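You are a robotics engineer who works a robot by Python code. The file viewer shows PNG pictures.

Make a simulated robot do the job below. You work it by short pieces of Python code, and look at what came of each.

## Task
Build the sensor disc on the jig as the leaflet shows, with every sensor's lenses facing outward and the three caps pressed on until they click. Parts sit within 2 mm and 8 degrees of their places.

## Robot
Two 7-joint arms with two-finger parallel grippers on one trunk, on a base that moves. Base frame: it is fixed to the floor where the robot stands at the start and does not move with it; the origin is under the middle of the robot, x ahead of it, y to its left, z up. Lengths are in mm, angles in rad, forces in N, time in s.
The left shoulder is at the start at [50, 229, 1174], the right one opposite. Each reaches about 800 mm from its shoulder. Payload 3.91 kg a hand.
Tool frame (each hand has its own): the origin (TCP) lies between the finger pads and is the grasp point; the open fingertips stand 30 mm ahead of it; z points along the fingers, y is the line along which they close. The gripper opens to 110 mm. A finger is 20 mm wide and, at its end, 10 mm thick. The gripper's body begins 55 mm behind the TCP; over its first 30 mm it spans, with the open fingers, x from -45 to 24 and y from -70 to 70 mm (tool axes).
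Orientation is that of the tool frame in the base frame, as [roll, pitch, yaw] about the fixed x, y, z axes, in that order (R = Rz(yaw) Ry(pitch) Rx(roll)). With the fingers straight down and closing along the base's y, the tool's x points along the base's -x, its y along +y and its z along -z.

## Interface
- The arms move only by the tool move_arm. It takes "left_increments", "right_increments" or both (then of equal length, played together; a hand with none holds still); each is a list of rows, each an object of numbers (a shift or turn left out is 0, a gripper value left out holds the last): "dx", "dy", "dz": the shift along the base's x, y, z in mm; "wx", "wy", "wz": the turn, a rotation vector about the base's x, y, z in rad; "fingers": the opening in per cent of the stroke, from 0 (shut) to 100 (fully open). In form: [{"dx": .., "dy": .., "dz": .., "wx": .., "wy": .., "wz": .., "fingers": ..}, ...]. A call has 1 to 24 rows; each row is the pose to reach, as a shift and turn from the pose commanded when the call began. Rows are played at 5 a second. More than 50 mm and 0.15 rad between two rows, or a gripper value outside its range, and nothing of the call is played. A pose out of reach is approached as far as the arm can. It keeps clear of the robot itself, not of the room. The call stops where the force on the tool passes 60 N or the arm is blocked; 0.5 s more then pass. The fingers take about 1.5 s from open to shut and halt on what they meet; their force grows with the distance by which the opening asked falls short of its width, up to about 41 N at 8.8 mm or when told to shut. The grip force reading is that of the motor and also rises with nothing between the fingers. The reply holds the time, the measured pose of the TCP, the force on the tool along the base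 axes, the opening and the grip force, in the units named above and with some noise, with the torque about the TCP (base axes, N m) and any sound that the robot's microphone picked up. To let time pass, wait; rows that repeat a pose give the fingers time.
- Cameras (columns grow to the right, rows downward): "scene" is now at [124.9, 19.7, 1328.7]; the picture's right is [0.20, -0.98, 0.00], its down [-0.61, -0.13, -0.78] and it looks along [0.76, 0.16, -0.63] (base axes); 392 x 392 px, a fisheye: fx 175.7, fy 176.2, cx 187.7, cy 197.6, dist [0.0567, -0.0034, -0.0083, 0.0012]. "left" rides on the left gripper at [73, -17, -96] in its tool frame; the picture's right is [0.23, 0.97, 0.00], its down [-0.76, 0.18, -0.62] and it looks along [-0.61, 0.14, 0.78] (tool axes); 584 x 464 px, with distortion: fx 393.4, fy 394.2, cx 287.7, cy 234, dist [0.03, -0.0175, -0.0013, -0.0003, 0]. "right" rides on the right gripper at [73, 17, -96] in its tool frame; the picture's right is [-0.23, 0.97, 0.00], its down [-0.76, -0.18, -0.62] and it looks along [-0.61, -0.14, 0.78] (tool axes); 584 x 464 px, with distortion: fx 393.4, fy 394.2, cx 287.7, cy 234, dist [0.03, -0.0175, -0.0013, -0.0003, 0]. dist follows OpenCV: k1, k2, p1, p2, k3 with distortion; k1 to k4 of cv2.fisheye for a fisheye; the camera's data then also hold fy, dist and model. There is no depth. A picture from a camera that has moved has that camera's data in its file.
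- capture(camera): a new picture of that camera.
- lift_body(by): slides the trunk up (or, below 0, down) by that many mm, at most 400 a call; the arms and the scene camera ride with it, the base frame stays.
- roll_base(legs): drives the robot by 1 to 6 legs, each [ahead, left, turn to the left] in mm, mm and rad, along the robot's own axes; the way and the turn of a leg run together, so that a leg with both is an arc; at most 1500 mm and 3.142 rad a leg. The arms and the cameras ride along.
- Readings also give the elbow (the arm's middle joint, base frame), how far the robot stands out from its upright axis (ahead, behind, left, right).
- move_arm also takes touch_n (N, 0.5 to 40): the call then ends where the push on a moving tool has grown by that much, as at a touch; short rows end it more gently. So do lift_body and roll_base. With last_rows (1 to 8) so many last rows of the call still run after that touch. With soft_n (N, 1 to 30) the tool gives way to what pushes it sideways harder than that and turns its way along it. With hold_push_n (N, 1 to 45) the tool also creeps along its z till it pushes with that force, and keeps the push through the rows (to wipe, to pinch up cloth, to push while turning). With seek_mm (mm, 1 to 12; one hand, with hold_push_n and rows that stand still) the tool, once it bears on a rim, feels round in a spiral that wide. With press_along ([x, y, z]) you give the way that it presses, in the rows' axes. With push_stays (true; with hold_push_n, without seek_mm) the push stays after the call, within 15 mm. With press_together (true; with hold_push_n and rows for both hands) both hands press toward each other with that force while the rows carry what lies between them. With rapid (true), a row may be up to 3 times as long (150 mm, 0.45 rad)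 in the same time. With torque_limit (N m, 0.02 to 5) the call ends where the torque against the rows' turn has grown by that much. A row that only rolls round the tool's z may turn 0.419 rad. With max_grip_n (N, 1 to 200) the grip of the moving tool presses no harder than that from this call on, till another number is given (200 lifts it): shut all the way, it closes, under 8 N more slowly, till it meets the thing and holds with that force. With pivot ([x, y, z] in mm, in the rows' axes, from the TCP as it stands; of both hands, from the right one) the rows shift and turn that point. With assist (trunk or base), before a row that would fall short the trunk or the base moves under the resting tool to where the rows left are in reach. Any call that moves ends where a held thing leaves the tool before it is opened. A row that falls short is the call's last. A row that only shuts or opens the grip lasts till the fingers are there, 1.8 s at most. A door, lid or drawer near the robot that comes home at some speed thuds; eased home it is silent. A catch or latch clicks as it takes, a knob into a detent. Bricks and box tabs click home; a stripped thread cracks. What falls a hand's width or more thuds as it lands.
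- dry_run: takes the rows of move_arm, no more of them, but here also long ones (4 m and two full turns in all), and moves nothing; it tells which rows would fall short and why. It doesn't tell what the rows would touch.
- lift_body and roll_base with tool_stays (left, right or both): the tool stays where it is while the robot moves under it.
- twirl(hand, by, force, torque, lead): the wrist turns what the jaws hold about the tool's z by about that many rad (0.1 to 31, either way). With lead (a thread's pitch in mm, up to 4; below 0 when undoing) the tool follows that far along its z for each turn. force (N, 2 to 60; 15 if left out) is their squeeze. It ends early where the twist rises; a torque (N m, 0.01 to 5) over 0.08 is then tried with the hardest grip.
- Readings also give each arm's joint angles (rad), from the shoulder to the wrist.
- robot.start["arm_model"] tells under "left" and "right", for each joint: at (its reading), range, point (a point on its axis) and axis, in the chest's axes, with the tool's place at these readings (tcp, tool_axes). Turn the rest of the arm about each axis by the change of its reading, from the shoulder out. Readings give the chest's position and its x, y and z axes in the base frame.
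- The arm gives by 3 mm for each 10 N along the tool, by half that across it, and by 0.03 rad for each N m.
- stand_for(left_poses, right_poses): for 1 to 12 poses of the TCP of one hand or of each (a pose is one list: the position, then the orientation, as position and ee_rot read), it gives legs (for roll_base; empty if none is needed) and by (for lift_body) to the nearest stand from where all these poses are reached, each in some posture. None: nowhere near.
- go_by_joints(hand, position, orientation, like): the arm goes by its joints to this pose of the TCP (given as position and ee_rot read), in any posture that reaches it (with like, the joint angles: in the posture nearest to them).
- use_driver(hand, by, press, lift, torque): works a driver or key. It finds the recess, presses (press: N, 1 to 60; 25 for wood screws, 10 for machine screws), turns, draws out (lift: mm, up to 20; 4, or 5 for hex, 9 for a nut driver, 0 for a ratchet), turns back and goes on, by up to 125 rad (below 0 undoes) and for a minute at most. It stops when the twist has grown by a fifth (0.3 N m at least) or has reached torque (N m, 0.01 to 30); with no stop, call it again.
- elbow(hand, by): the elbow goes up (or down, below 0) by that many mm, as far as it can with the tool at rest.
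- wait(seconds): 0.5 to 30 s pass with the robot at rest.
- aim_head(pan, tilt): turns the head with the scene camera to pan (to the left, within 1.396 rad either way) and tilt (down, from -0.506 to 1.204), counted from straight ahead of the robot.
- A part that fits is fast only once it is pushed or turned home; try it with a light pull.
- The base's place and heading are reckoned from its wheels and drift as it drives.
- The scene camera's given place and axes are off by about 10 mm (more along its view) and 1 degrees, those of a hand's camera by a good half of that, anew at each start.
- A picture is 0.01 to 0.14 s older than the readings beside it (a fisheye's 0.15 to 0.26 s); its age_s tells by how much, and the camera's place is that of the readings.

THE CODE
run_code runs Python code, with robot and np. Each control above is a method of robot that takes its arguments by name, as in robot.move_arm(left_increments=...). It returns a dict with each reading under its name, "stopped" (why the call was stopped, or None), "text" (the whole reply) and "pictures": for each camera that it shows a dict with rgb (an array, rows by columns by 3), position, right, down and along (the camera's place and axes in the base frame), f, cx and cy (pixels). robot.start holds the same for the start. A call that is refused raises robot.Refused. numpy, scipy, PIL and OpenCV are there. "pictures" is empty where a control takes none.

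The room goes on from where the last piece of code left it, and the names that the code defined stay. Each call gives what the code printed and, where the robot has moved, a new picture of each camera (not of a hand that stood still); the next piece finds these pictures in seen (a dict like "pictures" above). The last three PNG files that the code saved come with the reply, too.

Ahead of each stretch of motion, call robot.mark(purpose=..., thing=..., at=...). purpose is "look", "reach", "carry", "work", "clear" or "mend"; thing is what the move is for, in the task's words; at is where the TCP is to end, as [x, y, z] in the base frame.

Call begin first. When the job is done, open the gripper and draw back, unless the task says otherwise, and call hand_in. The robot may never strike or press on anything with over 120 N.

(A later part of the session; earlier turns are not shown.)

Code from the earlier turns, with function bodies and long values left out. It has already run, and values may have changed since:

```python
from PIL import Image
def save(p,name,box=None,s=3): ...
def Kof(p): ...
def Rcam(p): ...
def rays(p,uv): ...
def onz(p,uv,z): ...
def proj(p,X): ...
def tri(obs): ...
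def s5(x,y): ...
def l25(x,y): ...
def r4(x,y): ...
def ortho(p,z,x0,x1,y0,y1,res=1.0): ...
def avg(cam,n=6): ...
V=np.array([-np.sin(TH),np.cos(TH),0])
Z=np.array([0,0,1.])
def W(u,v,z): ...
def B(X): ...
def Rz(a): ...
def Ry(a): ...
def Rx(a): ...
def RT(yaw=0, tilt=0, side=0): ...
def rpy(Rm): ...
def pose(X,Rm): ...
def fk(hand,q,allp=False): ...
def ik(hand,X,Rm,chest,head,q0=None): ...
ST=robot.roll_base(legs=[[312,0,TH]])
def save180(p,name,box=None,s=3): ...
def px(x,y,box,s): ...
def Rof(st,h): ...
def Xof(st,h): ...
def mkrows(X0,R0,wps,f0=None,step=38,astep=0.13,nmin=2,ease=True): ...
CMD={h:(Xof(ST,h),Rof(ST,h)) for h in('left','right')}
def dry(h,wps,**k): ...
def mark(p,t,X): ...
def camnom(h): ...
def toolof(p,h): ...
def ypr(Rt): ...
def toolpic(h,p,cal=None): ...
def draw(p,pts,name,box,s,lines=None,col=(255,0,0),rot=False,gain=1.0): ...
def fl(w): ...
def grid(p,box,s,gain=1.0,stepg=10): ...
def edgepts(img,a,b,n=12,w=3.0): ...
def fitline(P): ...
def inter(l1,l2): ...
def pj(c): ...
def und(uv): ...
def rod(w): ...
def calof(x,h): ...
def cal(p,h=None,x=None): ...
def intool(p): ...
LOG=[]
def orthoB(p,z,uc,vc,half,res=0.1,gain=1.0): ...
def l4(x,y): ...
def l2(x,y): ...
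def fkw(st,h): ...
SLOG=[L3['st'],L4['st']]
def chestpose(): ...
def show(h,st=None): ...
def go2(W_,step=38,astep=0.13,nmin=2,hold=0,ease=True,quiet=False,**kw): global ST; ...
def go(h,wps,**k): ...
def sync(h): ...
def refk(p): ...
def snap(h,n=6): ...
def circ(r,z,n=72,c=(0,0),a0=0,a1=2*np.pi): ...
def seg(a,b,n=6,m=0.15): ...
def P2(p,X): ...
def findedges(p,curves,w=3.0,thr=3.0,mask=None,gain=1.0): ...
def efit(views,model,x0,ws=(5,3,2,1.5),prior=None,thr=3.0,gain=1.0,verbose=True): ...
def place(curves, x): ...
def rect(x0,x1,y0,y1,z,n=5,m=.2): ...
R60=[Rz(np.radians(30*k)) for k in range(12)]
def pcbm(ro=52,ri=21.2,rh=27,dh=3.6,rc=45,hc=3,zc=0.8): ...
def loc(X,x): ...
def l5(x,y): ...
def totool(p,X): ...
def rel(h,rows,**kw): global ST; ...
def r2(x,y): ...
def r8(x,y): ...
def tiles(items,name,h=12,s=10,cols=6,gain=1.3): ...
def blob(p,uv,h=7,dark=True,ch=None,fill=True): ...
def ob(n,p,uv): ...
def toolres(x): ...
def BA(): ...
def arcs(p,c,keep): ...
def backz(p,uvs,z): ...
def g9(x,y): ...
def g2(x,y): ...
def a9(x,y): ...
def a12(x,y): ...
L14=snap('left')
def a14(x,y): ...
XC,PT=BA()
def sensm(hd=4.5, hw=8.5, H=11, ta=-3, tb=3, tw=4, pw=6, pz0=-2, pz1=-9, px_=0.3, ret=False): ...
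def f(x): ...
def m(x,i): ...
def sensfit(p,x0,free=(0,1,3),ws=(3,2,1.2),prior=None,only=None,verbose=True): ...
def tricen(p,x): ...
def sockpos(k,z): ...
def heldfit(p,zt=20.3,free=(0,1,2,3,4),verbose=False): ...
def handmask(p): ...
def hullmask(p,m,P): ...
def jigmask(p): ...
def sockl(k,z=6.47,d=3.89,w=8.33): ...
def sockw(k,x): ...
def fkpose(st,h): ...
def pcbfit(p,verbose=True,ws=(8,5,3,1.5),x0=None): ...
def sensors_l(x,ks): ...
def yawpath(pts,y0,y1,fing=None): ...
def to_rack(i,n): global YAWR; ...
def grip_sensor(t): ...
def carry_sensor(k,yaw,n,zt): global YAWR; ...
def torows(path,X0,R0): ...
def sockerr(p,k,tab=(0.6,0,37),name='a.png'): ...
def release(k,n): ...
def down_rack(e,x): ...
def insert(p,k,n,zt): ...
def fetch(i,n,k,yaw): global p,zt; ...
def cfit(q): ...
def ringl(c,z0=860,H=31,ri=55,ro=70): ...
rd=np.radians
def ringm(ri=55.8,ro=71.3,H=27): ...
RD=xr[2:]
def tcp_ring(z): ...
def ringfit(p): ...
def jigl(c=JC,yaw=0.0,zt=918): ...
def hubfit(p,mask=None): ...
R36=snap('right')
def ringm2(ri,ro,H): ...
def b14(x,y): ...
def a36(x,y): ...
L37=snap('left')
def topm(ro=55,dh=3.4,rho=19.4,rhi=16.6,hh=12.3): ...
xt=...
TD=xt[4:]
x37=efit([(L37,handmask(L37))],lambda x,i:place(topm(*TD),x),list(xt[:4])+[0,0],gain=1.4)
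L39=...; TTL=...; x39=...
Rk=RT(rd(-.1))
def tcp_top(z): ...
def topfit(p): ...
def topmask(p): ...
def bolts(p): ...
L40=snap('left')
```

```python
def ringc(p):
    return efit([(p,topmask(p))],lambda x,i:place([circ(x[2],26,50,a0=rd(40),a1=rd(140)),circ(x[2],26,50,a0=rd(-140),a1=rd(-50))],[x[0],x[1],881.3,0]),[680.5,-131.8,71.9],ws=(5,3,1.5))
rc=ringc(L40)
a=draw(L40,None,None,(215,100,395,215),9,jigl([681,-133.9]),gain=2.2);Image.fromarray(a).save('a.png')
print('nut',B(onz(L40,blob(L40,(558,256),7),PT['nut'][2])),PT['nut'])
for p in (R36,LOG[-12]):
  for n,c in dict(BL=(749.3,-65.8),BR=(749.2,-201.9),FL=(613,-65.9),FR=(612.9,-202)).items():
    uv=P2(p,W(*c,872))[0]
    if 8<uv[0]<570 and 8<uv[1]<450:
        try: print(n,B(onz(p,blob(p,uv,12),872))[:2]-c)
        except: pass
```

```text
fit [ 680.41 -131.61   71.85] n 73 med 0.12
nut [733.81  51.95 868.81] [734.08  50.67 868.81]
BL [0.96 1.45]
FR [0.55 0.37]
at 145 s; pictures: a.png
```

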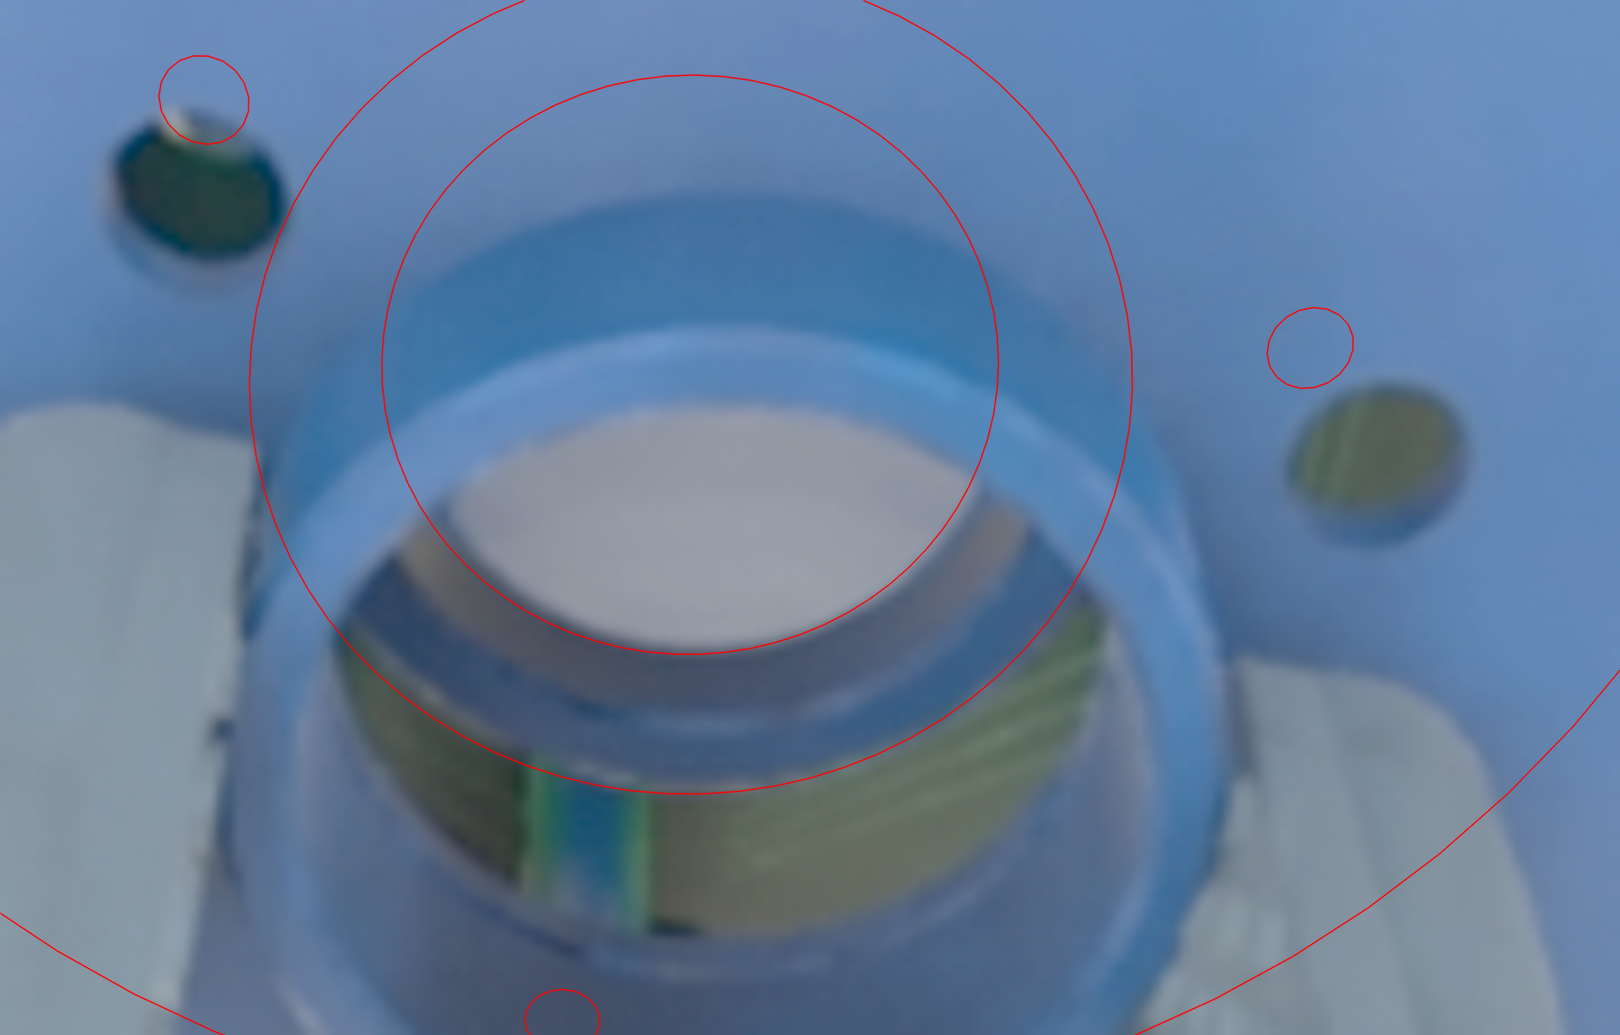

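```python
sync('left');rel('left',[(.3,.2,-3),(.3,.2,-6),(.3,.2,-7.5)],touch_n=4)
L41=snap('left');x41=topfit(L41);rc=ringc(L41)
a=draw(L41,None,'a.png',(215,100,395,245),8,jigl(x41[:2],x41[3]),gain=2.2);
```

```text
left t 145.4 pos [ 685.1  -131.96  956.6 ] fk [ 684.91 -132.73  956.71] cmd [ 684.79 -132.97  955.45] ypr [-0.29  0.15  0.2 ] F [-0.4   1.01  0.5 ] T [-0.02  0.01  0.02] w 37.5 gf 27.5 chz 1167.4 stop None
fit [ 680.48 -132.78  923.15   -0.56    0.31    0.52] n 115 med 0.21
fit [ 680.59 -132.46   72.01] n 75 med 0.02
at 145 s; pictures: scene, left, a.png
```

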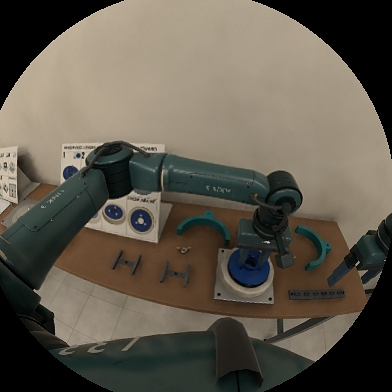

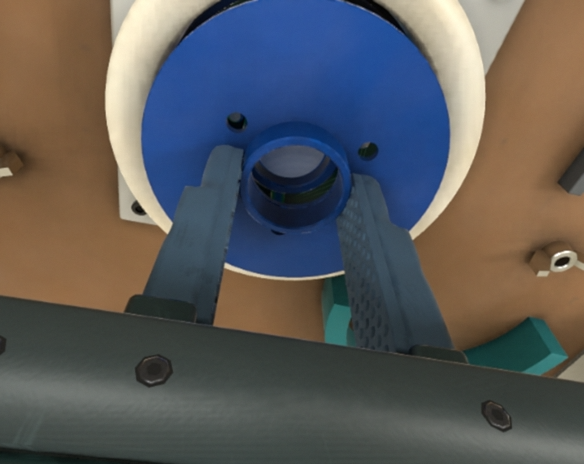

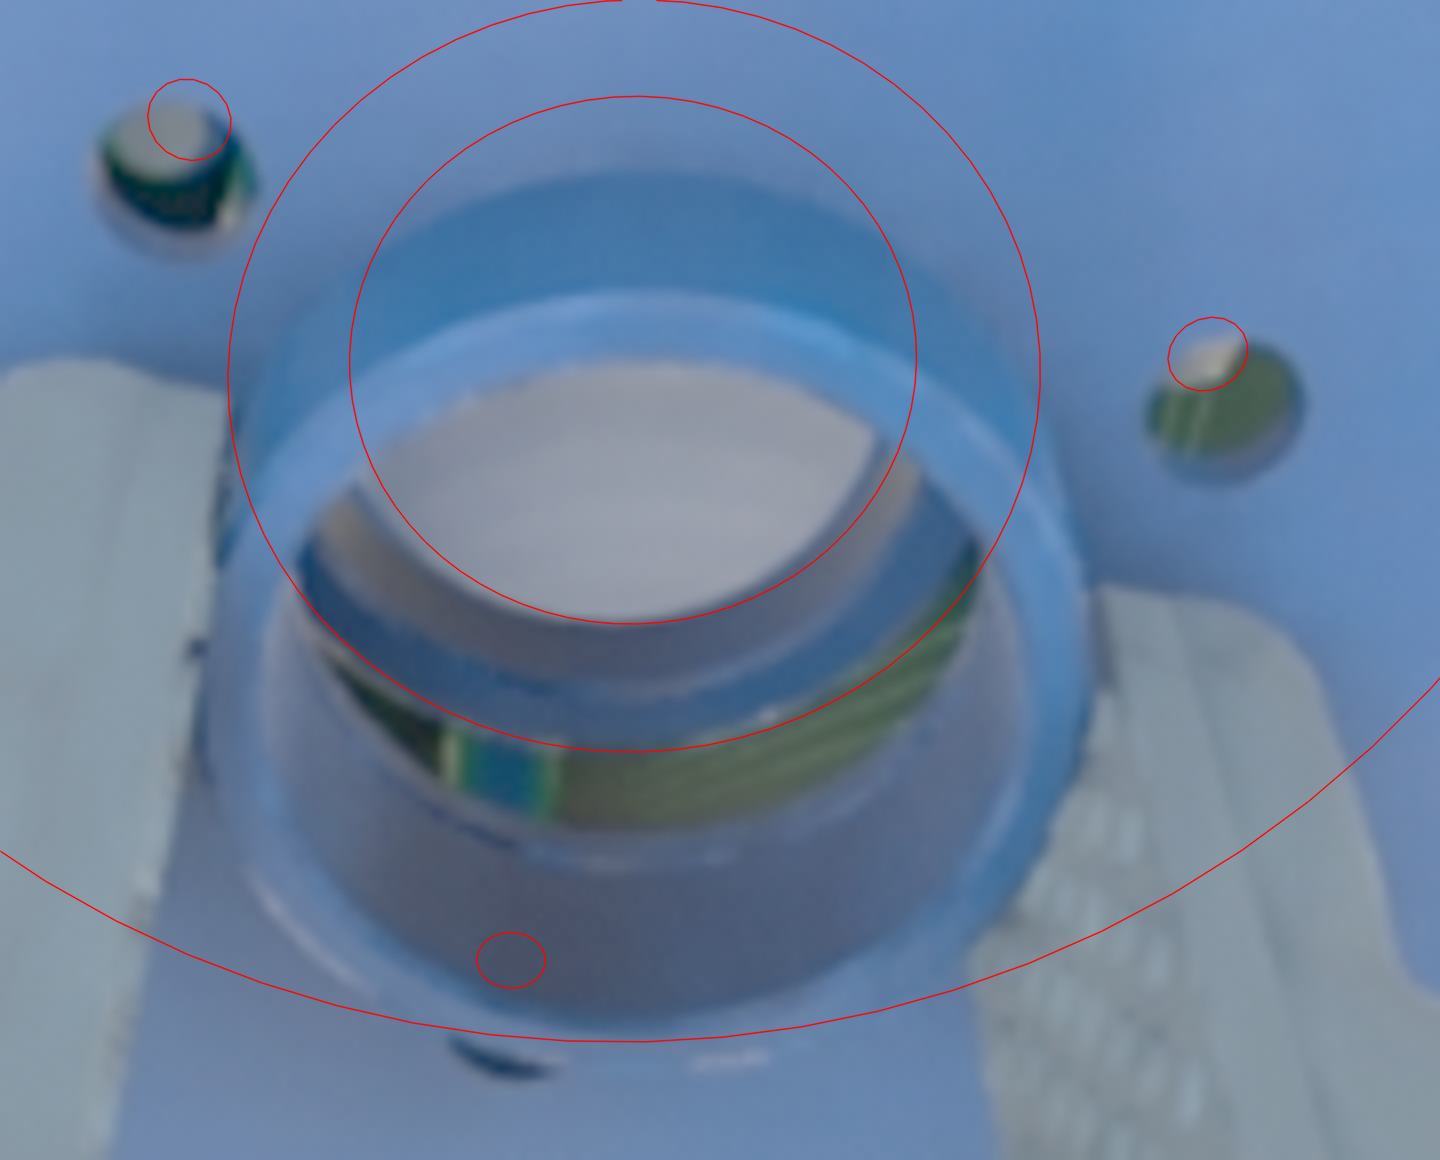

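```python
sync('left');X0,R0_=CMD['left'];Rn=Rz(rd(.8))@R0_
d=W(.1,-.45,0)
path=[(X0+d-Z*z,Rn,None) for z in (.7,1.5,2.5,3.5,4.5,5.5,7,8.5,10,11,12,13,14,15,16,17,18,19)]
ST=robot.move_arm(left_increments=torows(path,X0,R0_),touch_n=6);SLOG.append(ST);sync('left');show('left')
L42=snap('left');x42=topfit(L42);rc=ringc(L42);print(totool(L42,W(*x42[:3])))
draw(L42,None,'a.png',(70,0,530,330),3.4,gain=1.4);
```

```text
left t 148.6 pos [ 685.56 -133.59  945.1 ] fk [ 684.38 -133.14  944.52] cmd [ 684.38 -133.14  944.52] ypr [ 0.42  0.12 -0.22] F [-0.56 -0.7   0.  ] T [-0.    0.03 -0.04] w 37.5 gf 27.8 chz 1167.4 stop stopped in row 13 (left hand): the force on the tool changed by as much as was asked; the commanded pose now lies on the row's line, as far along as the tool got
    ["stopped in row 13 (left hand): the force on the tool changed by as much as was asked; the commanded pose now lies on the row's line, as far along as the tool got"]
fit [ 680.24 -133.56  911.1     0.96   -1.67   -0.09] n 116 med 0.22
fit [ 679.85 -132.3    71.99] n 75 med 0.0
[ 4.07 -0.26 33.43]
at 149 s; pictures: scene, left, a.png
```

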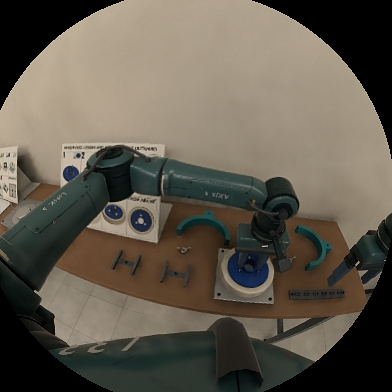

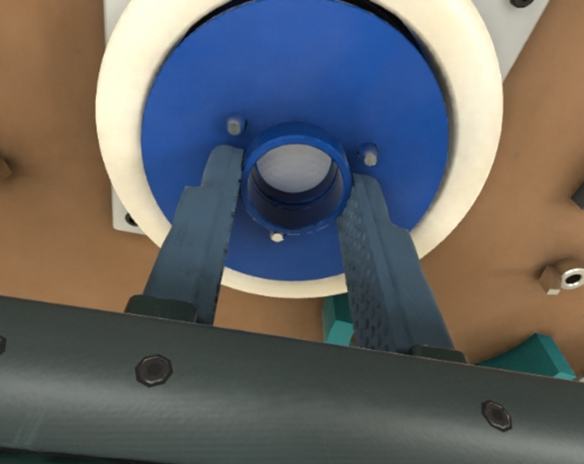

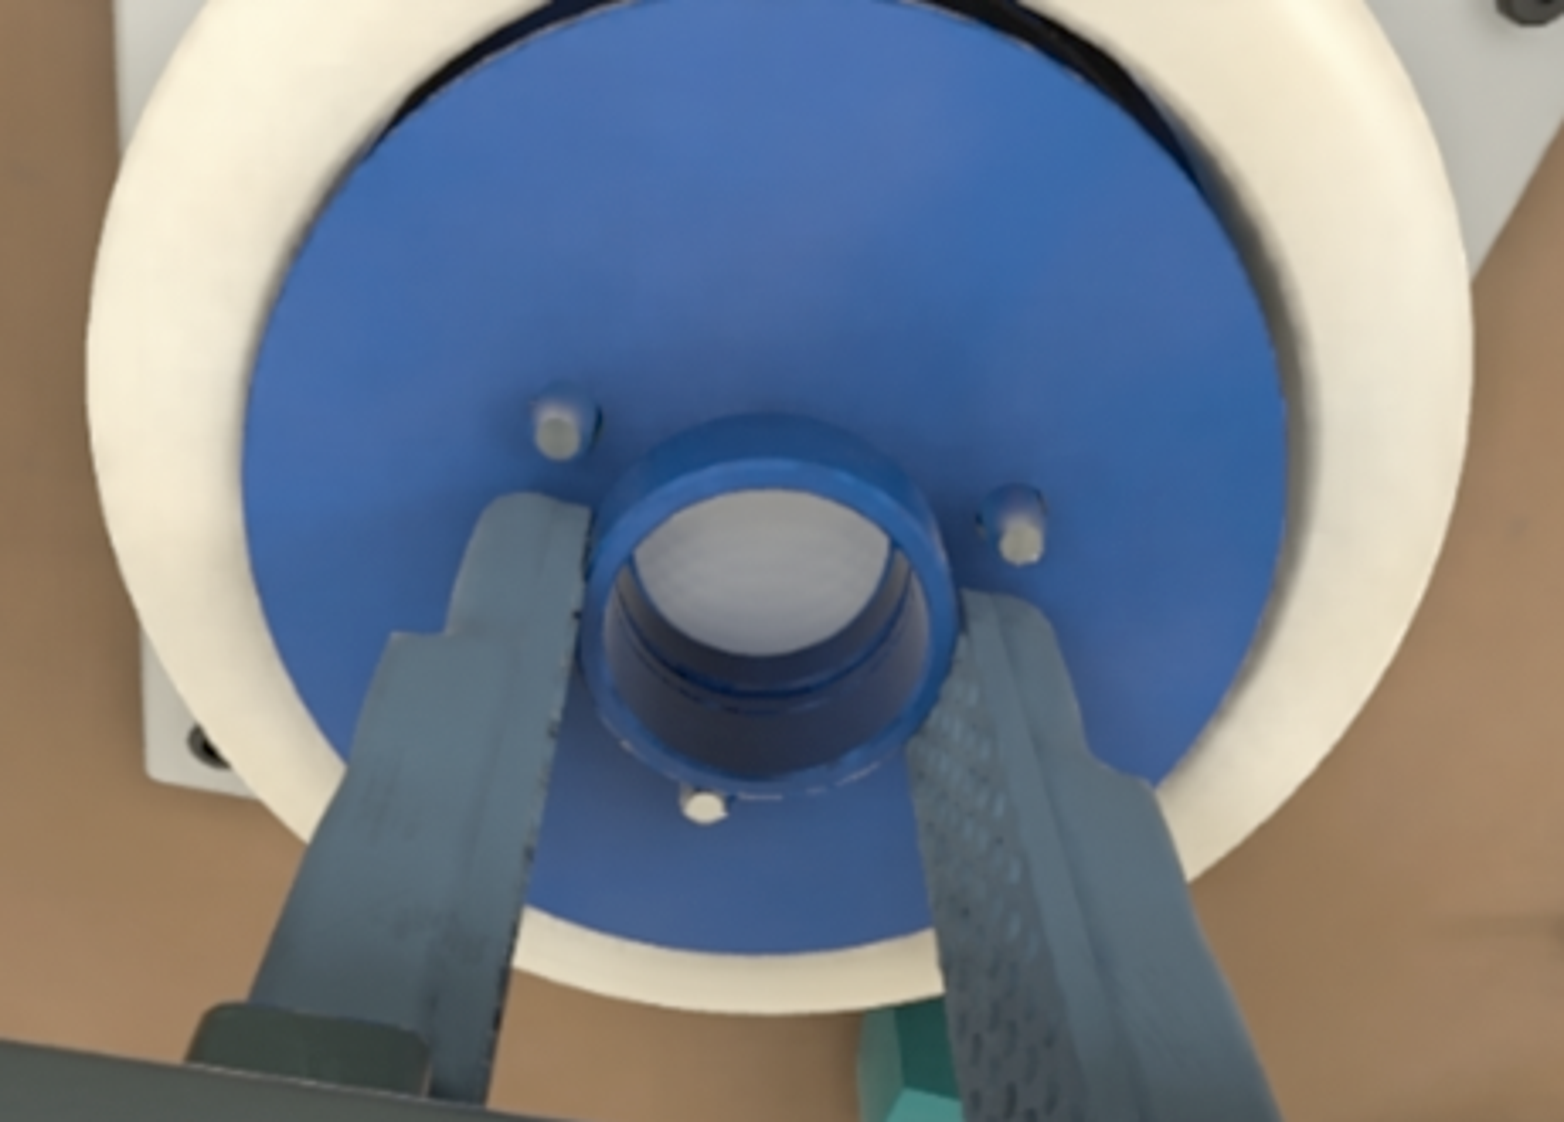

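```python
mark("work","top disc",W(684.1,-132.2,943))
rel('left',[(-.3,.9,0),(-.3,1.0,-.8),(-.3,1.0,-1.8),(-.3,1.0,-2.8),(-.3,1.0,-2.8),(-.3,1.0,-2.8)])
L43=snap('left');x43=topfit(L43);rc=ringc(L43);print(totool(L43,W(*x43[:3])))
draw(L43,None,'a.png',(70,0,530,330),3.4,gain=1.0);
```

```text
left t 149.8 pos [ 685.62 -133.3   945.  ] fk [ 684.96 -132.32  944.47] cmd [ 684.08 -132.14  941.72] ypr [0.83 0.21 0.02] F [ 0.49 -1.54  6.2 ] T [-0.09  0.09 -0.05] w 37.5 gf 27.7 chz 1167.5 stop None
fit [ 680.75 -132.67  911.08    1.23   -1.55    0.18] n 114 med 0.21
fit [ 680.46 -131.42   72.02] n 75 med 0.11
[ 4.09 -0.31 33.4 ]
at 150 s; pictures: scene, a.png
```

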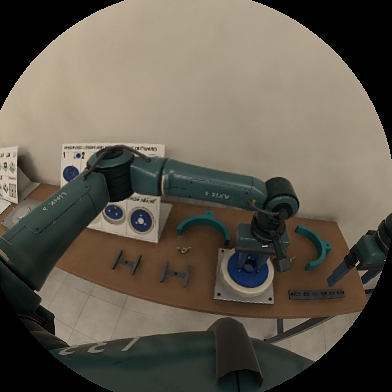

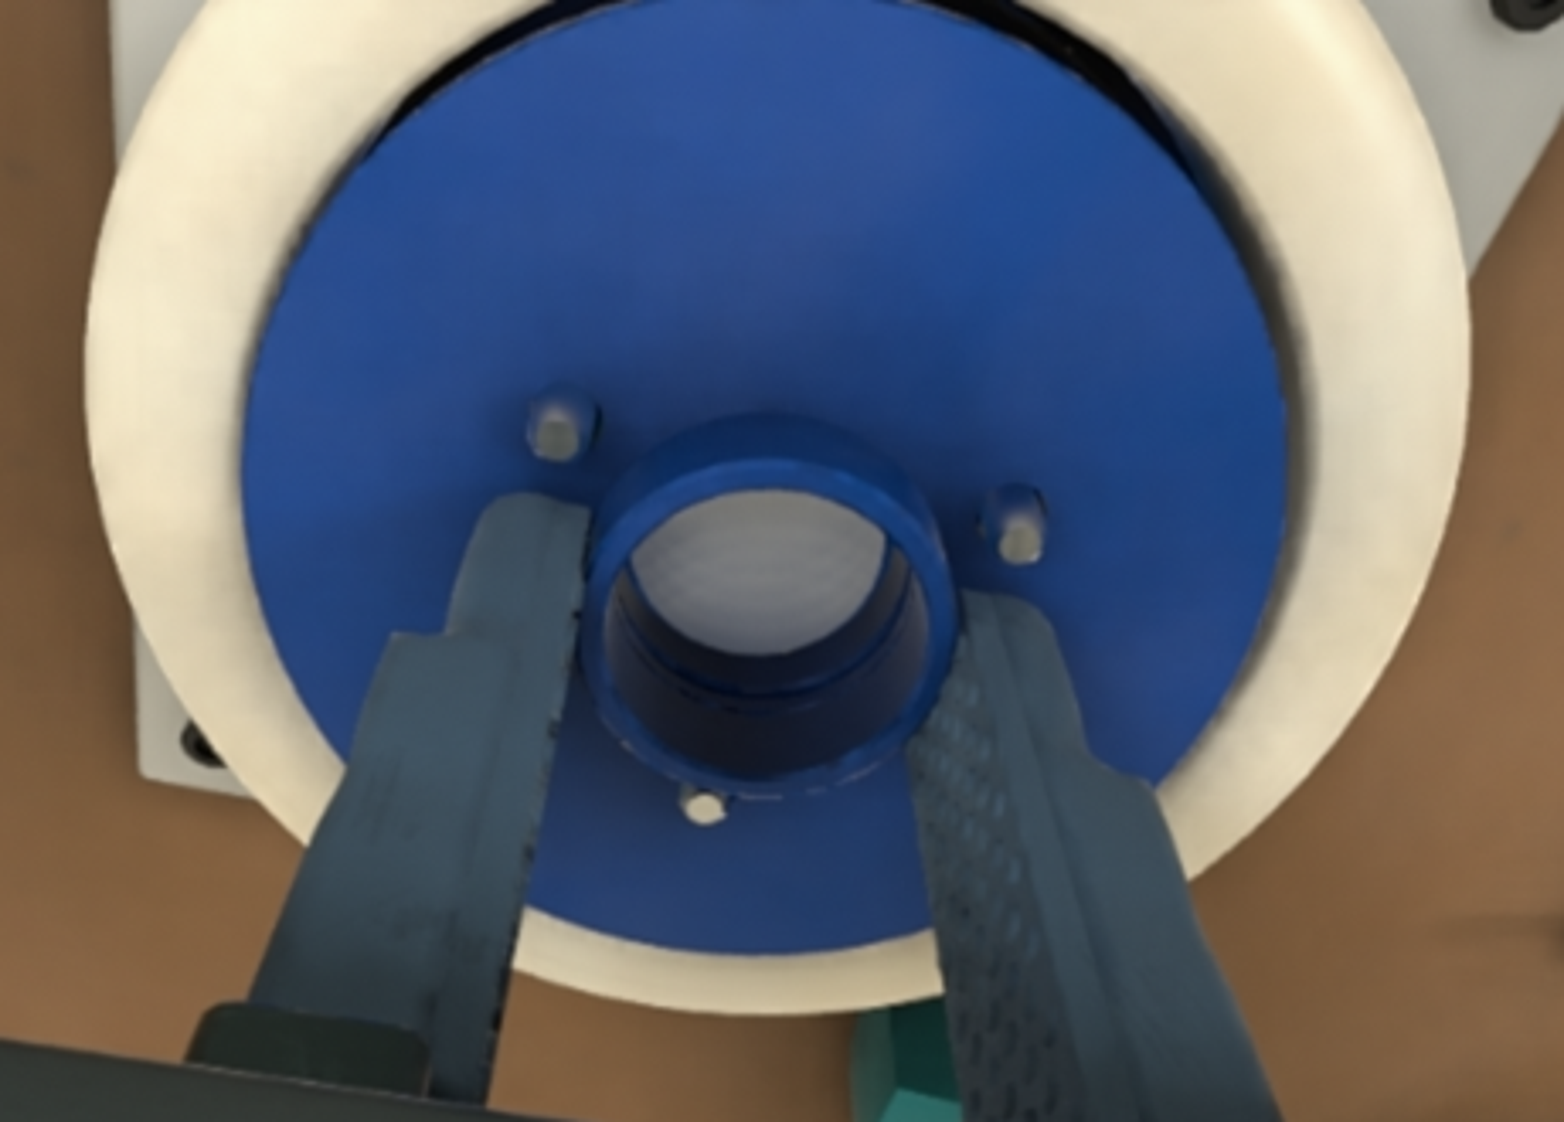

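```python
mark("clear","top disc",W(660,-122,985))
rel('left',[(0,-.4,2),(0,-.4,2,47),(0,-.4,7,47),(0,0,22,47),(-10,4,38,90),(-25,10,46,90),(-25,10,46,90)],max_grip_n=200)
L44=snap('left')
def topm2(): 
    c=topm(*TD);return [c[0],c[3],c[4]]
x44=efit([(L44,handmask(L44))],lambda x,i:place(topm2(),x),[680.7,-133,910.6,0,0,0],gain=1.2,ws=(6,4,2,1.5),prior=[5,5,3,.01,3,3])
r44=efit([(L44,handmask(L44))],lambda x,i:place([circ(x[2],26,90,a0=rd(-135),a1=rd(135))],[x[0],x[1],881.3,0]),[680.5,-131.8,71.9],ws=(5,3,1.5))
draw(L44,None,'a.png',(70,0,500,320),3.6,place(topm2(),x44),gain=.7);
```

```text
left t 151.6 pos [ 660.46 -120.99  988.1 ] fk [ 659.86 -121.71  988.15] cmd [ 659.08 -122.14  987.72] ypr [ 0.89  0.07 -0.27] F [-0.75  0.78  0.  ] T [-0.01  0.02  0.  ] w 89.9 gf 0.0 chz 1167.4 stop None
fit [ 677.95 -133.27  915.39   -0.      0.07   -0.12] n 109 med 0.28
fit [ 680.38 -132.44   71.64] n 77 med 0.12
at 152 s; pictures: scene, left, a.png
```

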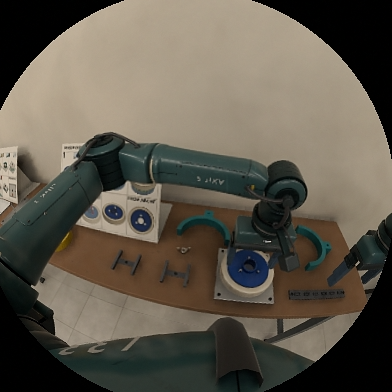

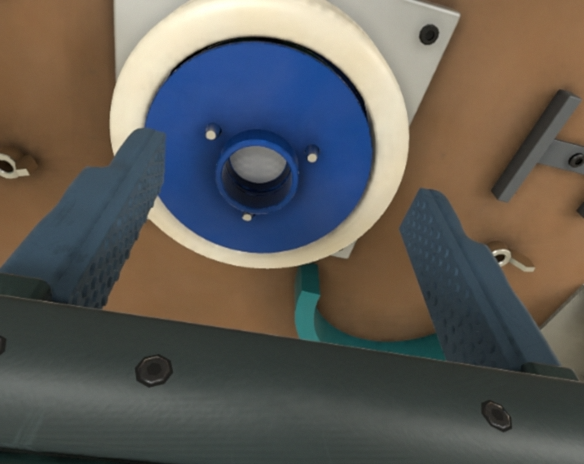

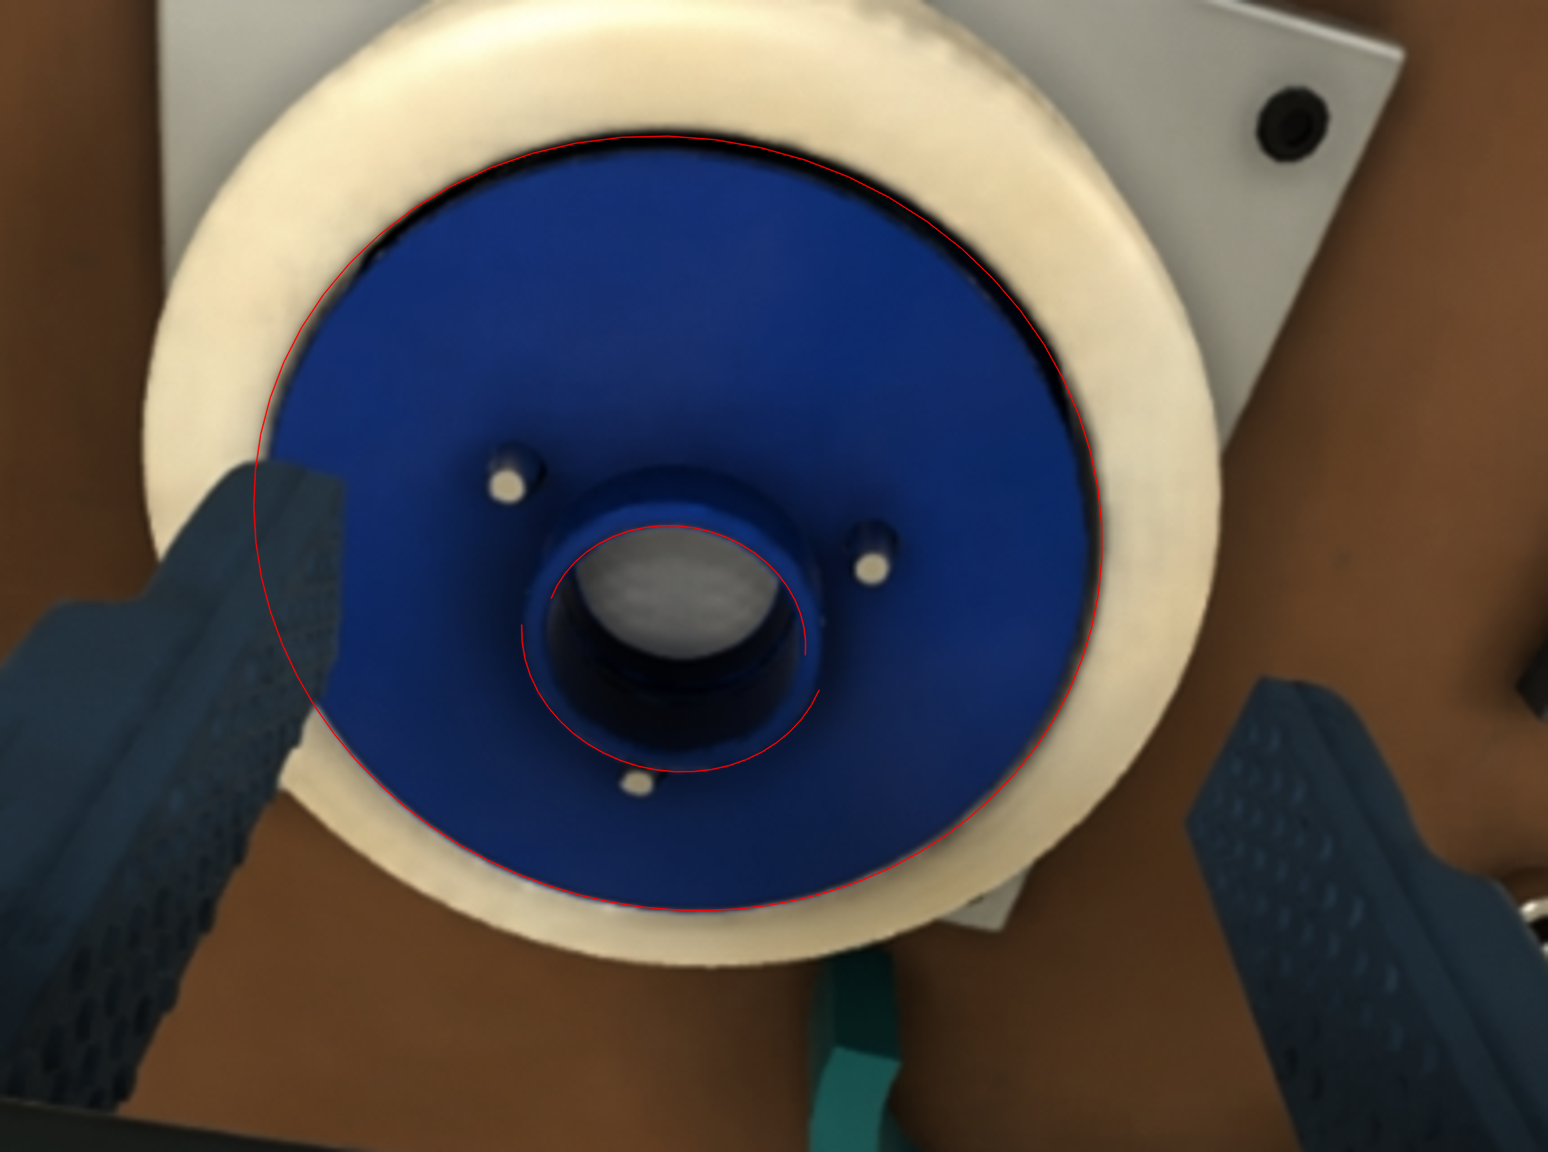

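```python
def blue(p):
    q=dict(p);I=p['rgb'].astype(float);b=np.clip((I[...,2]-I[...,0]*.88)*1.6,0,255).astype(np.uint8);q['rgb']=np.dstack([b,b,b]);return q
for p,x0 in [(L39,x39),(L41,x41),(L42,x42),(L43,x43),(L44,[680.7,-133.5,910.8,0,-1,0])]:
    x44=efit([(blue(p),handmask(p)),(p,handmask(p))],lambda x,i:place(topm2()[:1] if i==0 else topm2()[2:],x),x0,ws=(4,2,1.5),prior=[5,5,3,.01,3,3])
def a44(x,y): return px(x,y,(70,0),3.6)
pt=[blob(L44,a44(*a),7,False,0) for a in[(507,486),(872,568),(637,782)]]
for z in(917,919):
    q=backz(L44,pt,z);c=q.mean(0);print(z,c,np.degrees(np.arctan2(*(q-c)[:,[1,0]].T)),np.linalg.norm(q-c,axis=1))
draw(L44,None,'a.png',(130,20,400,280),5.5,gain=1.3);
S4=avg('scene',10);save(S4,'b.png',(205,230,285,310),12)
```

```text
fit [654.13 204.55 901.79  -0.22  -0.27   0.14] n 70 med 0.12
fit [ 680.62 -132.72  922.84   -0.56    0.41    0.46] n 69 med 0.1
fit [ 680.42 -133.42  910.84    0.96   -1.7    -0.03] n 70 med 0.01
fit [ 680.94 -132.49  910.79    1.23   -1.61    0.18] n 70 med 0.03
fit [ 680.93 -133.27  910.6    -0.     -1.47   -0.08] n 86 med 0.1
917 [ 681.03 -133.74  917.  ] [-119.47  120.55    0.48] [27.1  27.13 27.13]
919 [ 679.9  -133.83  919.  ] [-119.47  120.55    0.48] [26.77 26.81 26.8 ]
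at 152 s; pictures: a.png, b.png
```

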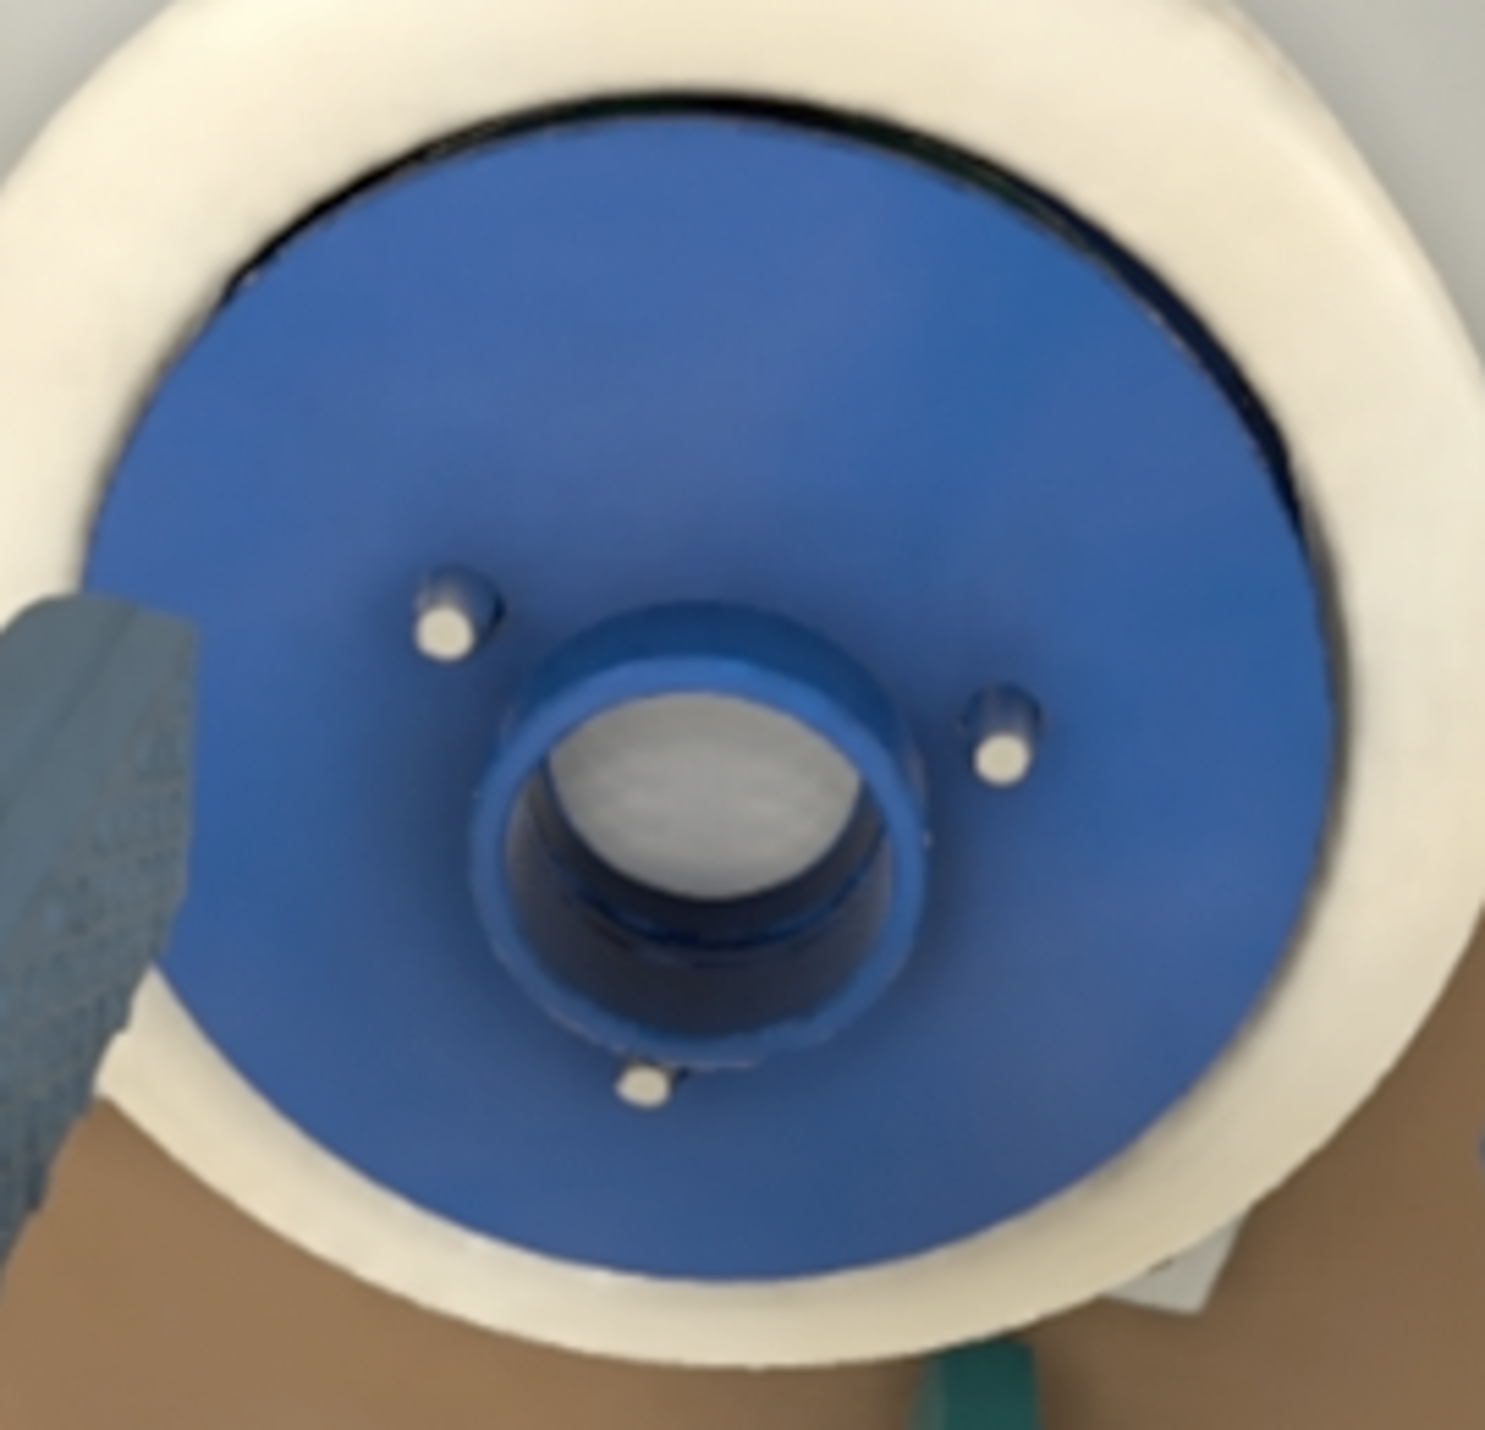

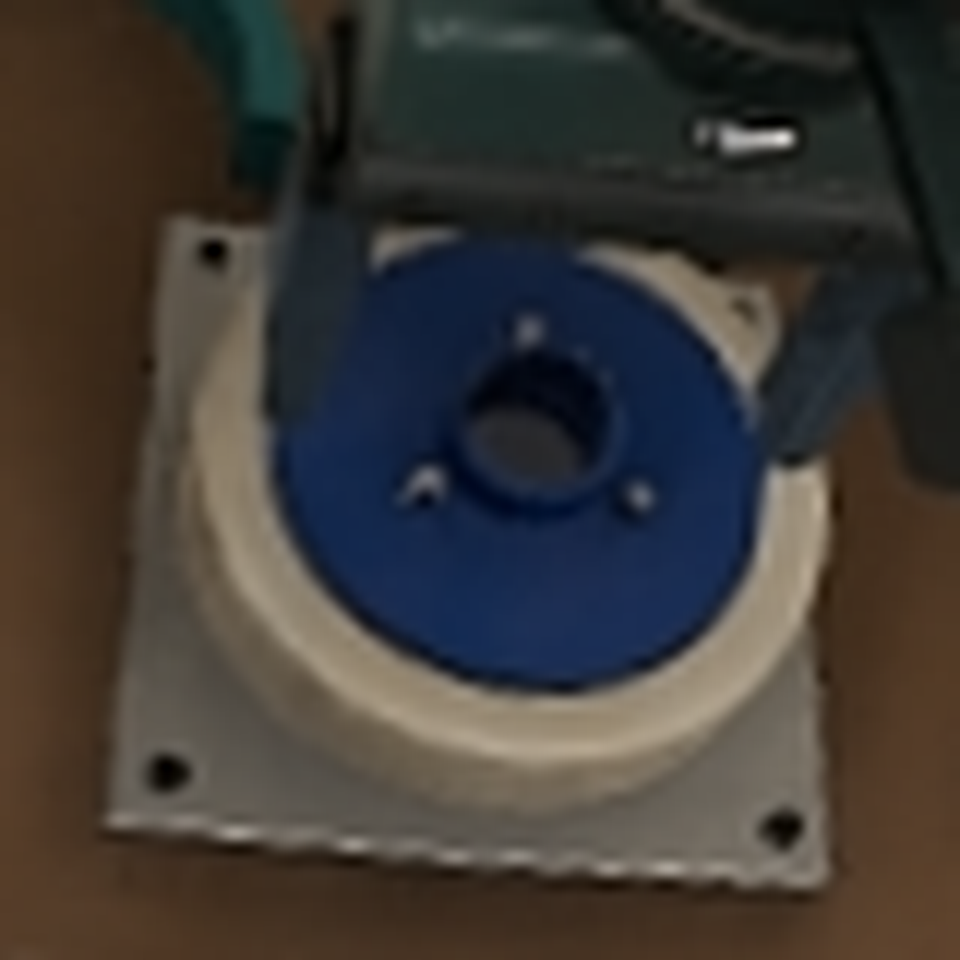

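```python
RC=np.array([679.8,-132.6]);dn=np.array([np.cos(rd(150)),np.sin(rd(150))]);Rn=RT(rd(-30))
mark("mend","white ring, to centre it under the top disc",W(*(RC+dn*79.2),926));sync('left')
go('left',[(W(*(RC+dn*75),975),Rn,30),(W(*(RC+dn*87),955),Rn,30),(W(*(RC+dn*85),940),Rn,30),(W(*(RC+dn*83.5),926),Rn,30)],step=22)
L45=snap('left')
def discfit(p,x0=(680.9,-133.3,910.5,0,-1,0)):
    return efit([(blue(p),handmask(p)),(p,handmask(p))],lambda x,i:place([circ(TD[0],0,140)] if i==0 else topm2()[2:],x),x0,ws=(5,3,1.5),prior=[5,5,3,.01,3,3])
x45=discfit(L45)
draw(L45,None,'a.png',(100,100,540,380),3.6,place(topm2(),x45)+place([circ(71.7,907.5),circ(56,908.5),circ(71.5,881.5)],[RC[0],RC[1],0,0]),gain=1);
```

```text
left t 153.6 pos [607.63 -91.42 923.7 ] fk [606.78 -92.03 924.17] cmd [607.49 -90.85 926.  ] ypr [-29.99   0.05   0.1 ] F [-0.45 -0.21 -0.5 ] T [ 0.02 -0.    0.03] w 29.5 gf 0.0 chz 1167.4 stop None
fit [ 680.64 -132.65  910.23    0.     -1.83    0.05] n 14 med 0.05
at 154 s; pictures: scene, left, a.png
```

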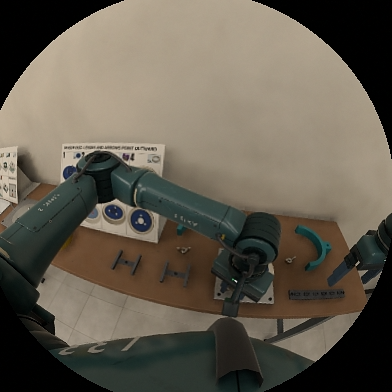

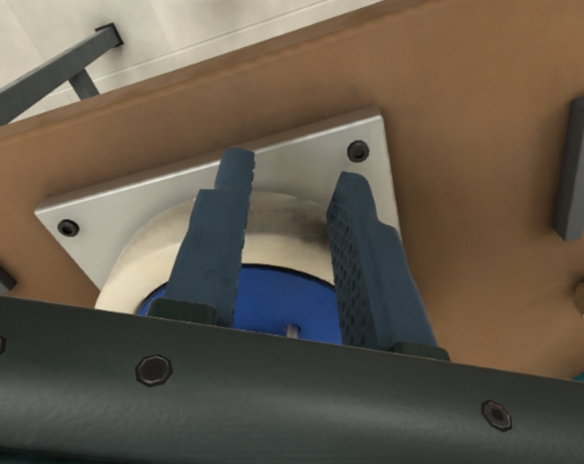

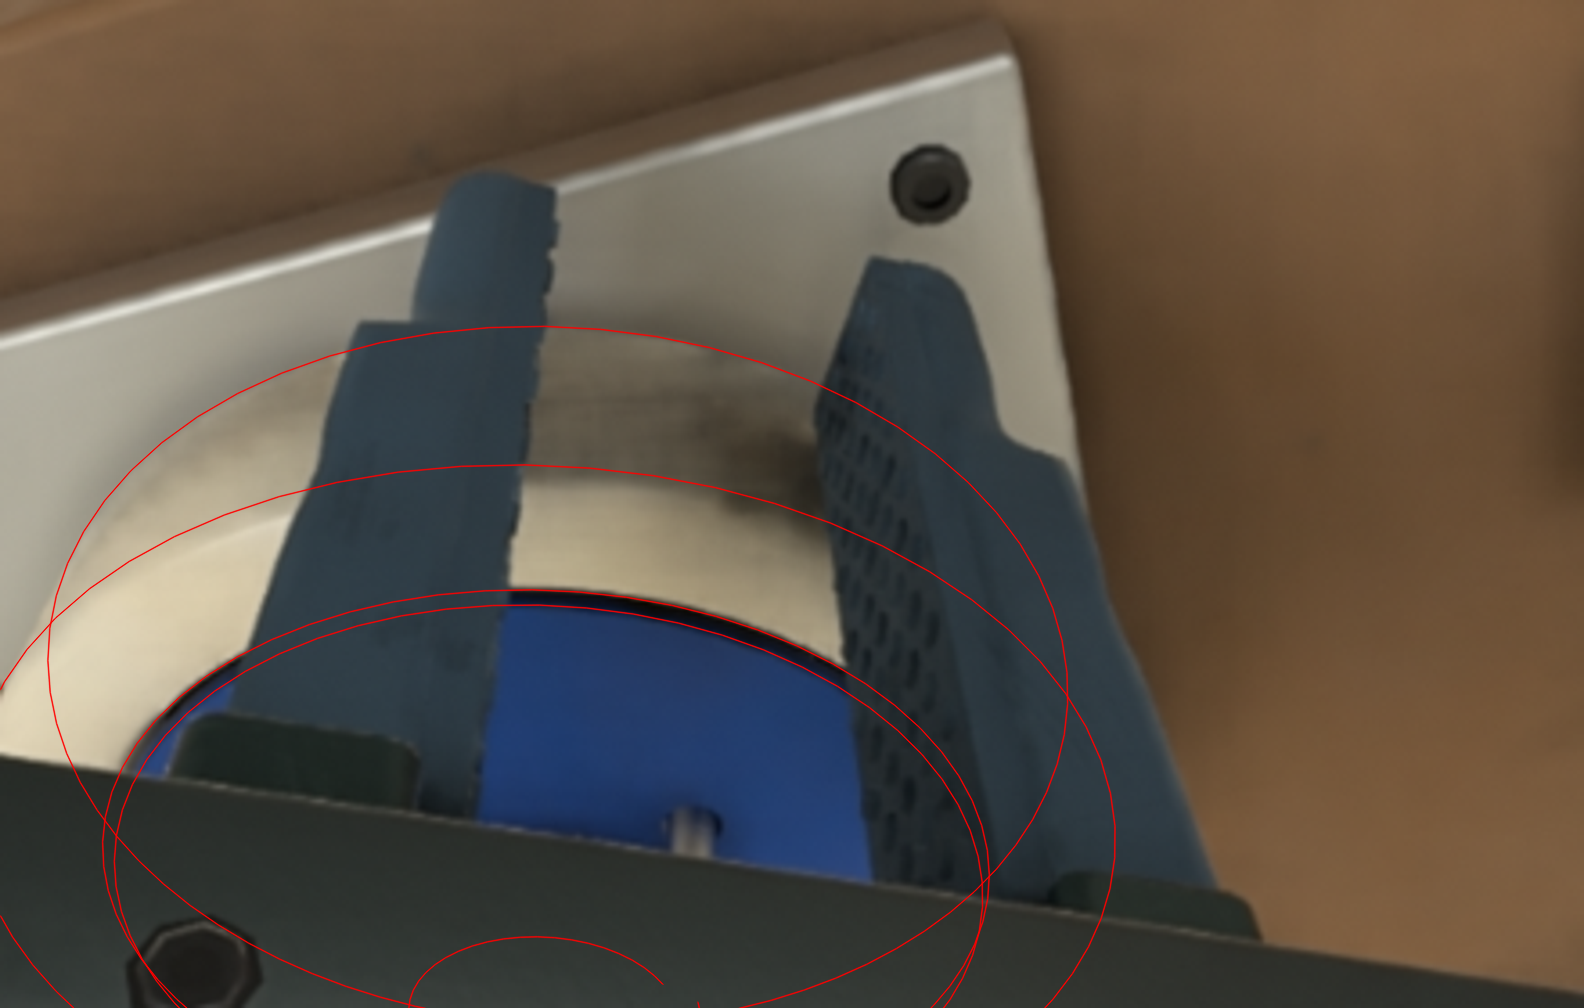

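```python
def ringstate(p):
    off=np.mean([B(onz(p,blob(p,P2(p,W(*c,872))[0],15),872))[:2]-c for c in[(613,-65.9),(612.9,-202)]],0)
    a0,a1=rd(137),rd(157)
    q=dict(p);q['rgb']=np.dstack([p['rgb'][...,0]]*3)
    r=efit([(q,None)],lambda x,i:place([circ(x[0],0,20,a0=a0,a1=a1)],[681+off[0],-133.9+off[1],908.5,0]),[57],ws=(6,3,1.5),verbose=False)
    d=efit([(blue(p),None)],lambda x,i:place([circ(x[0],0,20,a0=a0,a1=a1)],[681+off[0],-133.9+off[1],908.5,0]),[55],ws=(6,3,1.5),verbose=False)
    print('off',off,'ring edge r',r,'disc edge r',d,'tcp r',np.linalg.norm(B(p['X'])[:2]-off-[681,-133.9]))
ringstate(L45)
sync('left');rel('left',[(*(-dn*s),0) for s in (1,2,2.7,3.2,3.6,3.9,4.2)],touch_n=3)
L46=snap('left');ringstate(L46)
draw(L46,None,'a.png',(70,130,420,360),4.4,gain=1);
```

```text
off [-0.92  0.33] ring edge r [57.02] disc edge r [54.57] tcp r 84.25670903364633
left t 155.3 pos [612.33 -90.5  926.1 ] fk [611.81 -92.6  925.97] cmd [610.42 -94.13 924.17] ypr [-29.96  -0.07   0.12] F [-1.1  -0.37 -0.2 ] T [-0.01  0.02 -0.01] w 29.5 gf 0.0 chz 1167.4 stop None
off [ 0.15 -0.44] ring edge r [56.89] disc edge r [54.28] tcp r 80.93871747740411
at 155 s; pictures: scene, left, a.png
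```

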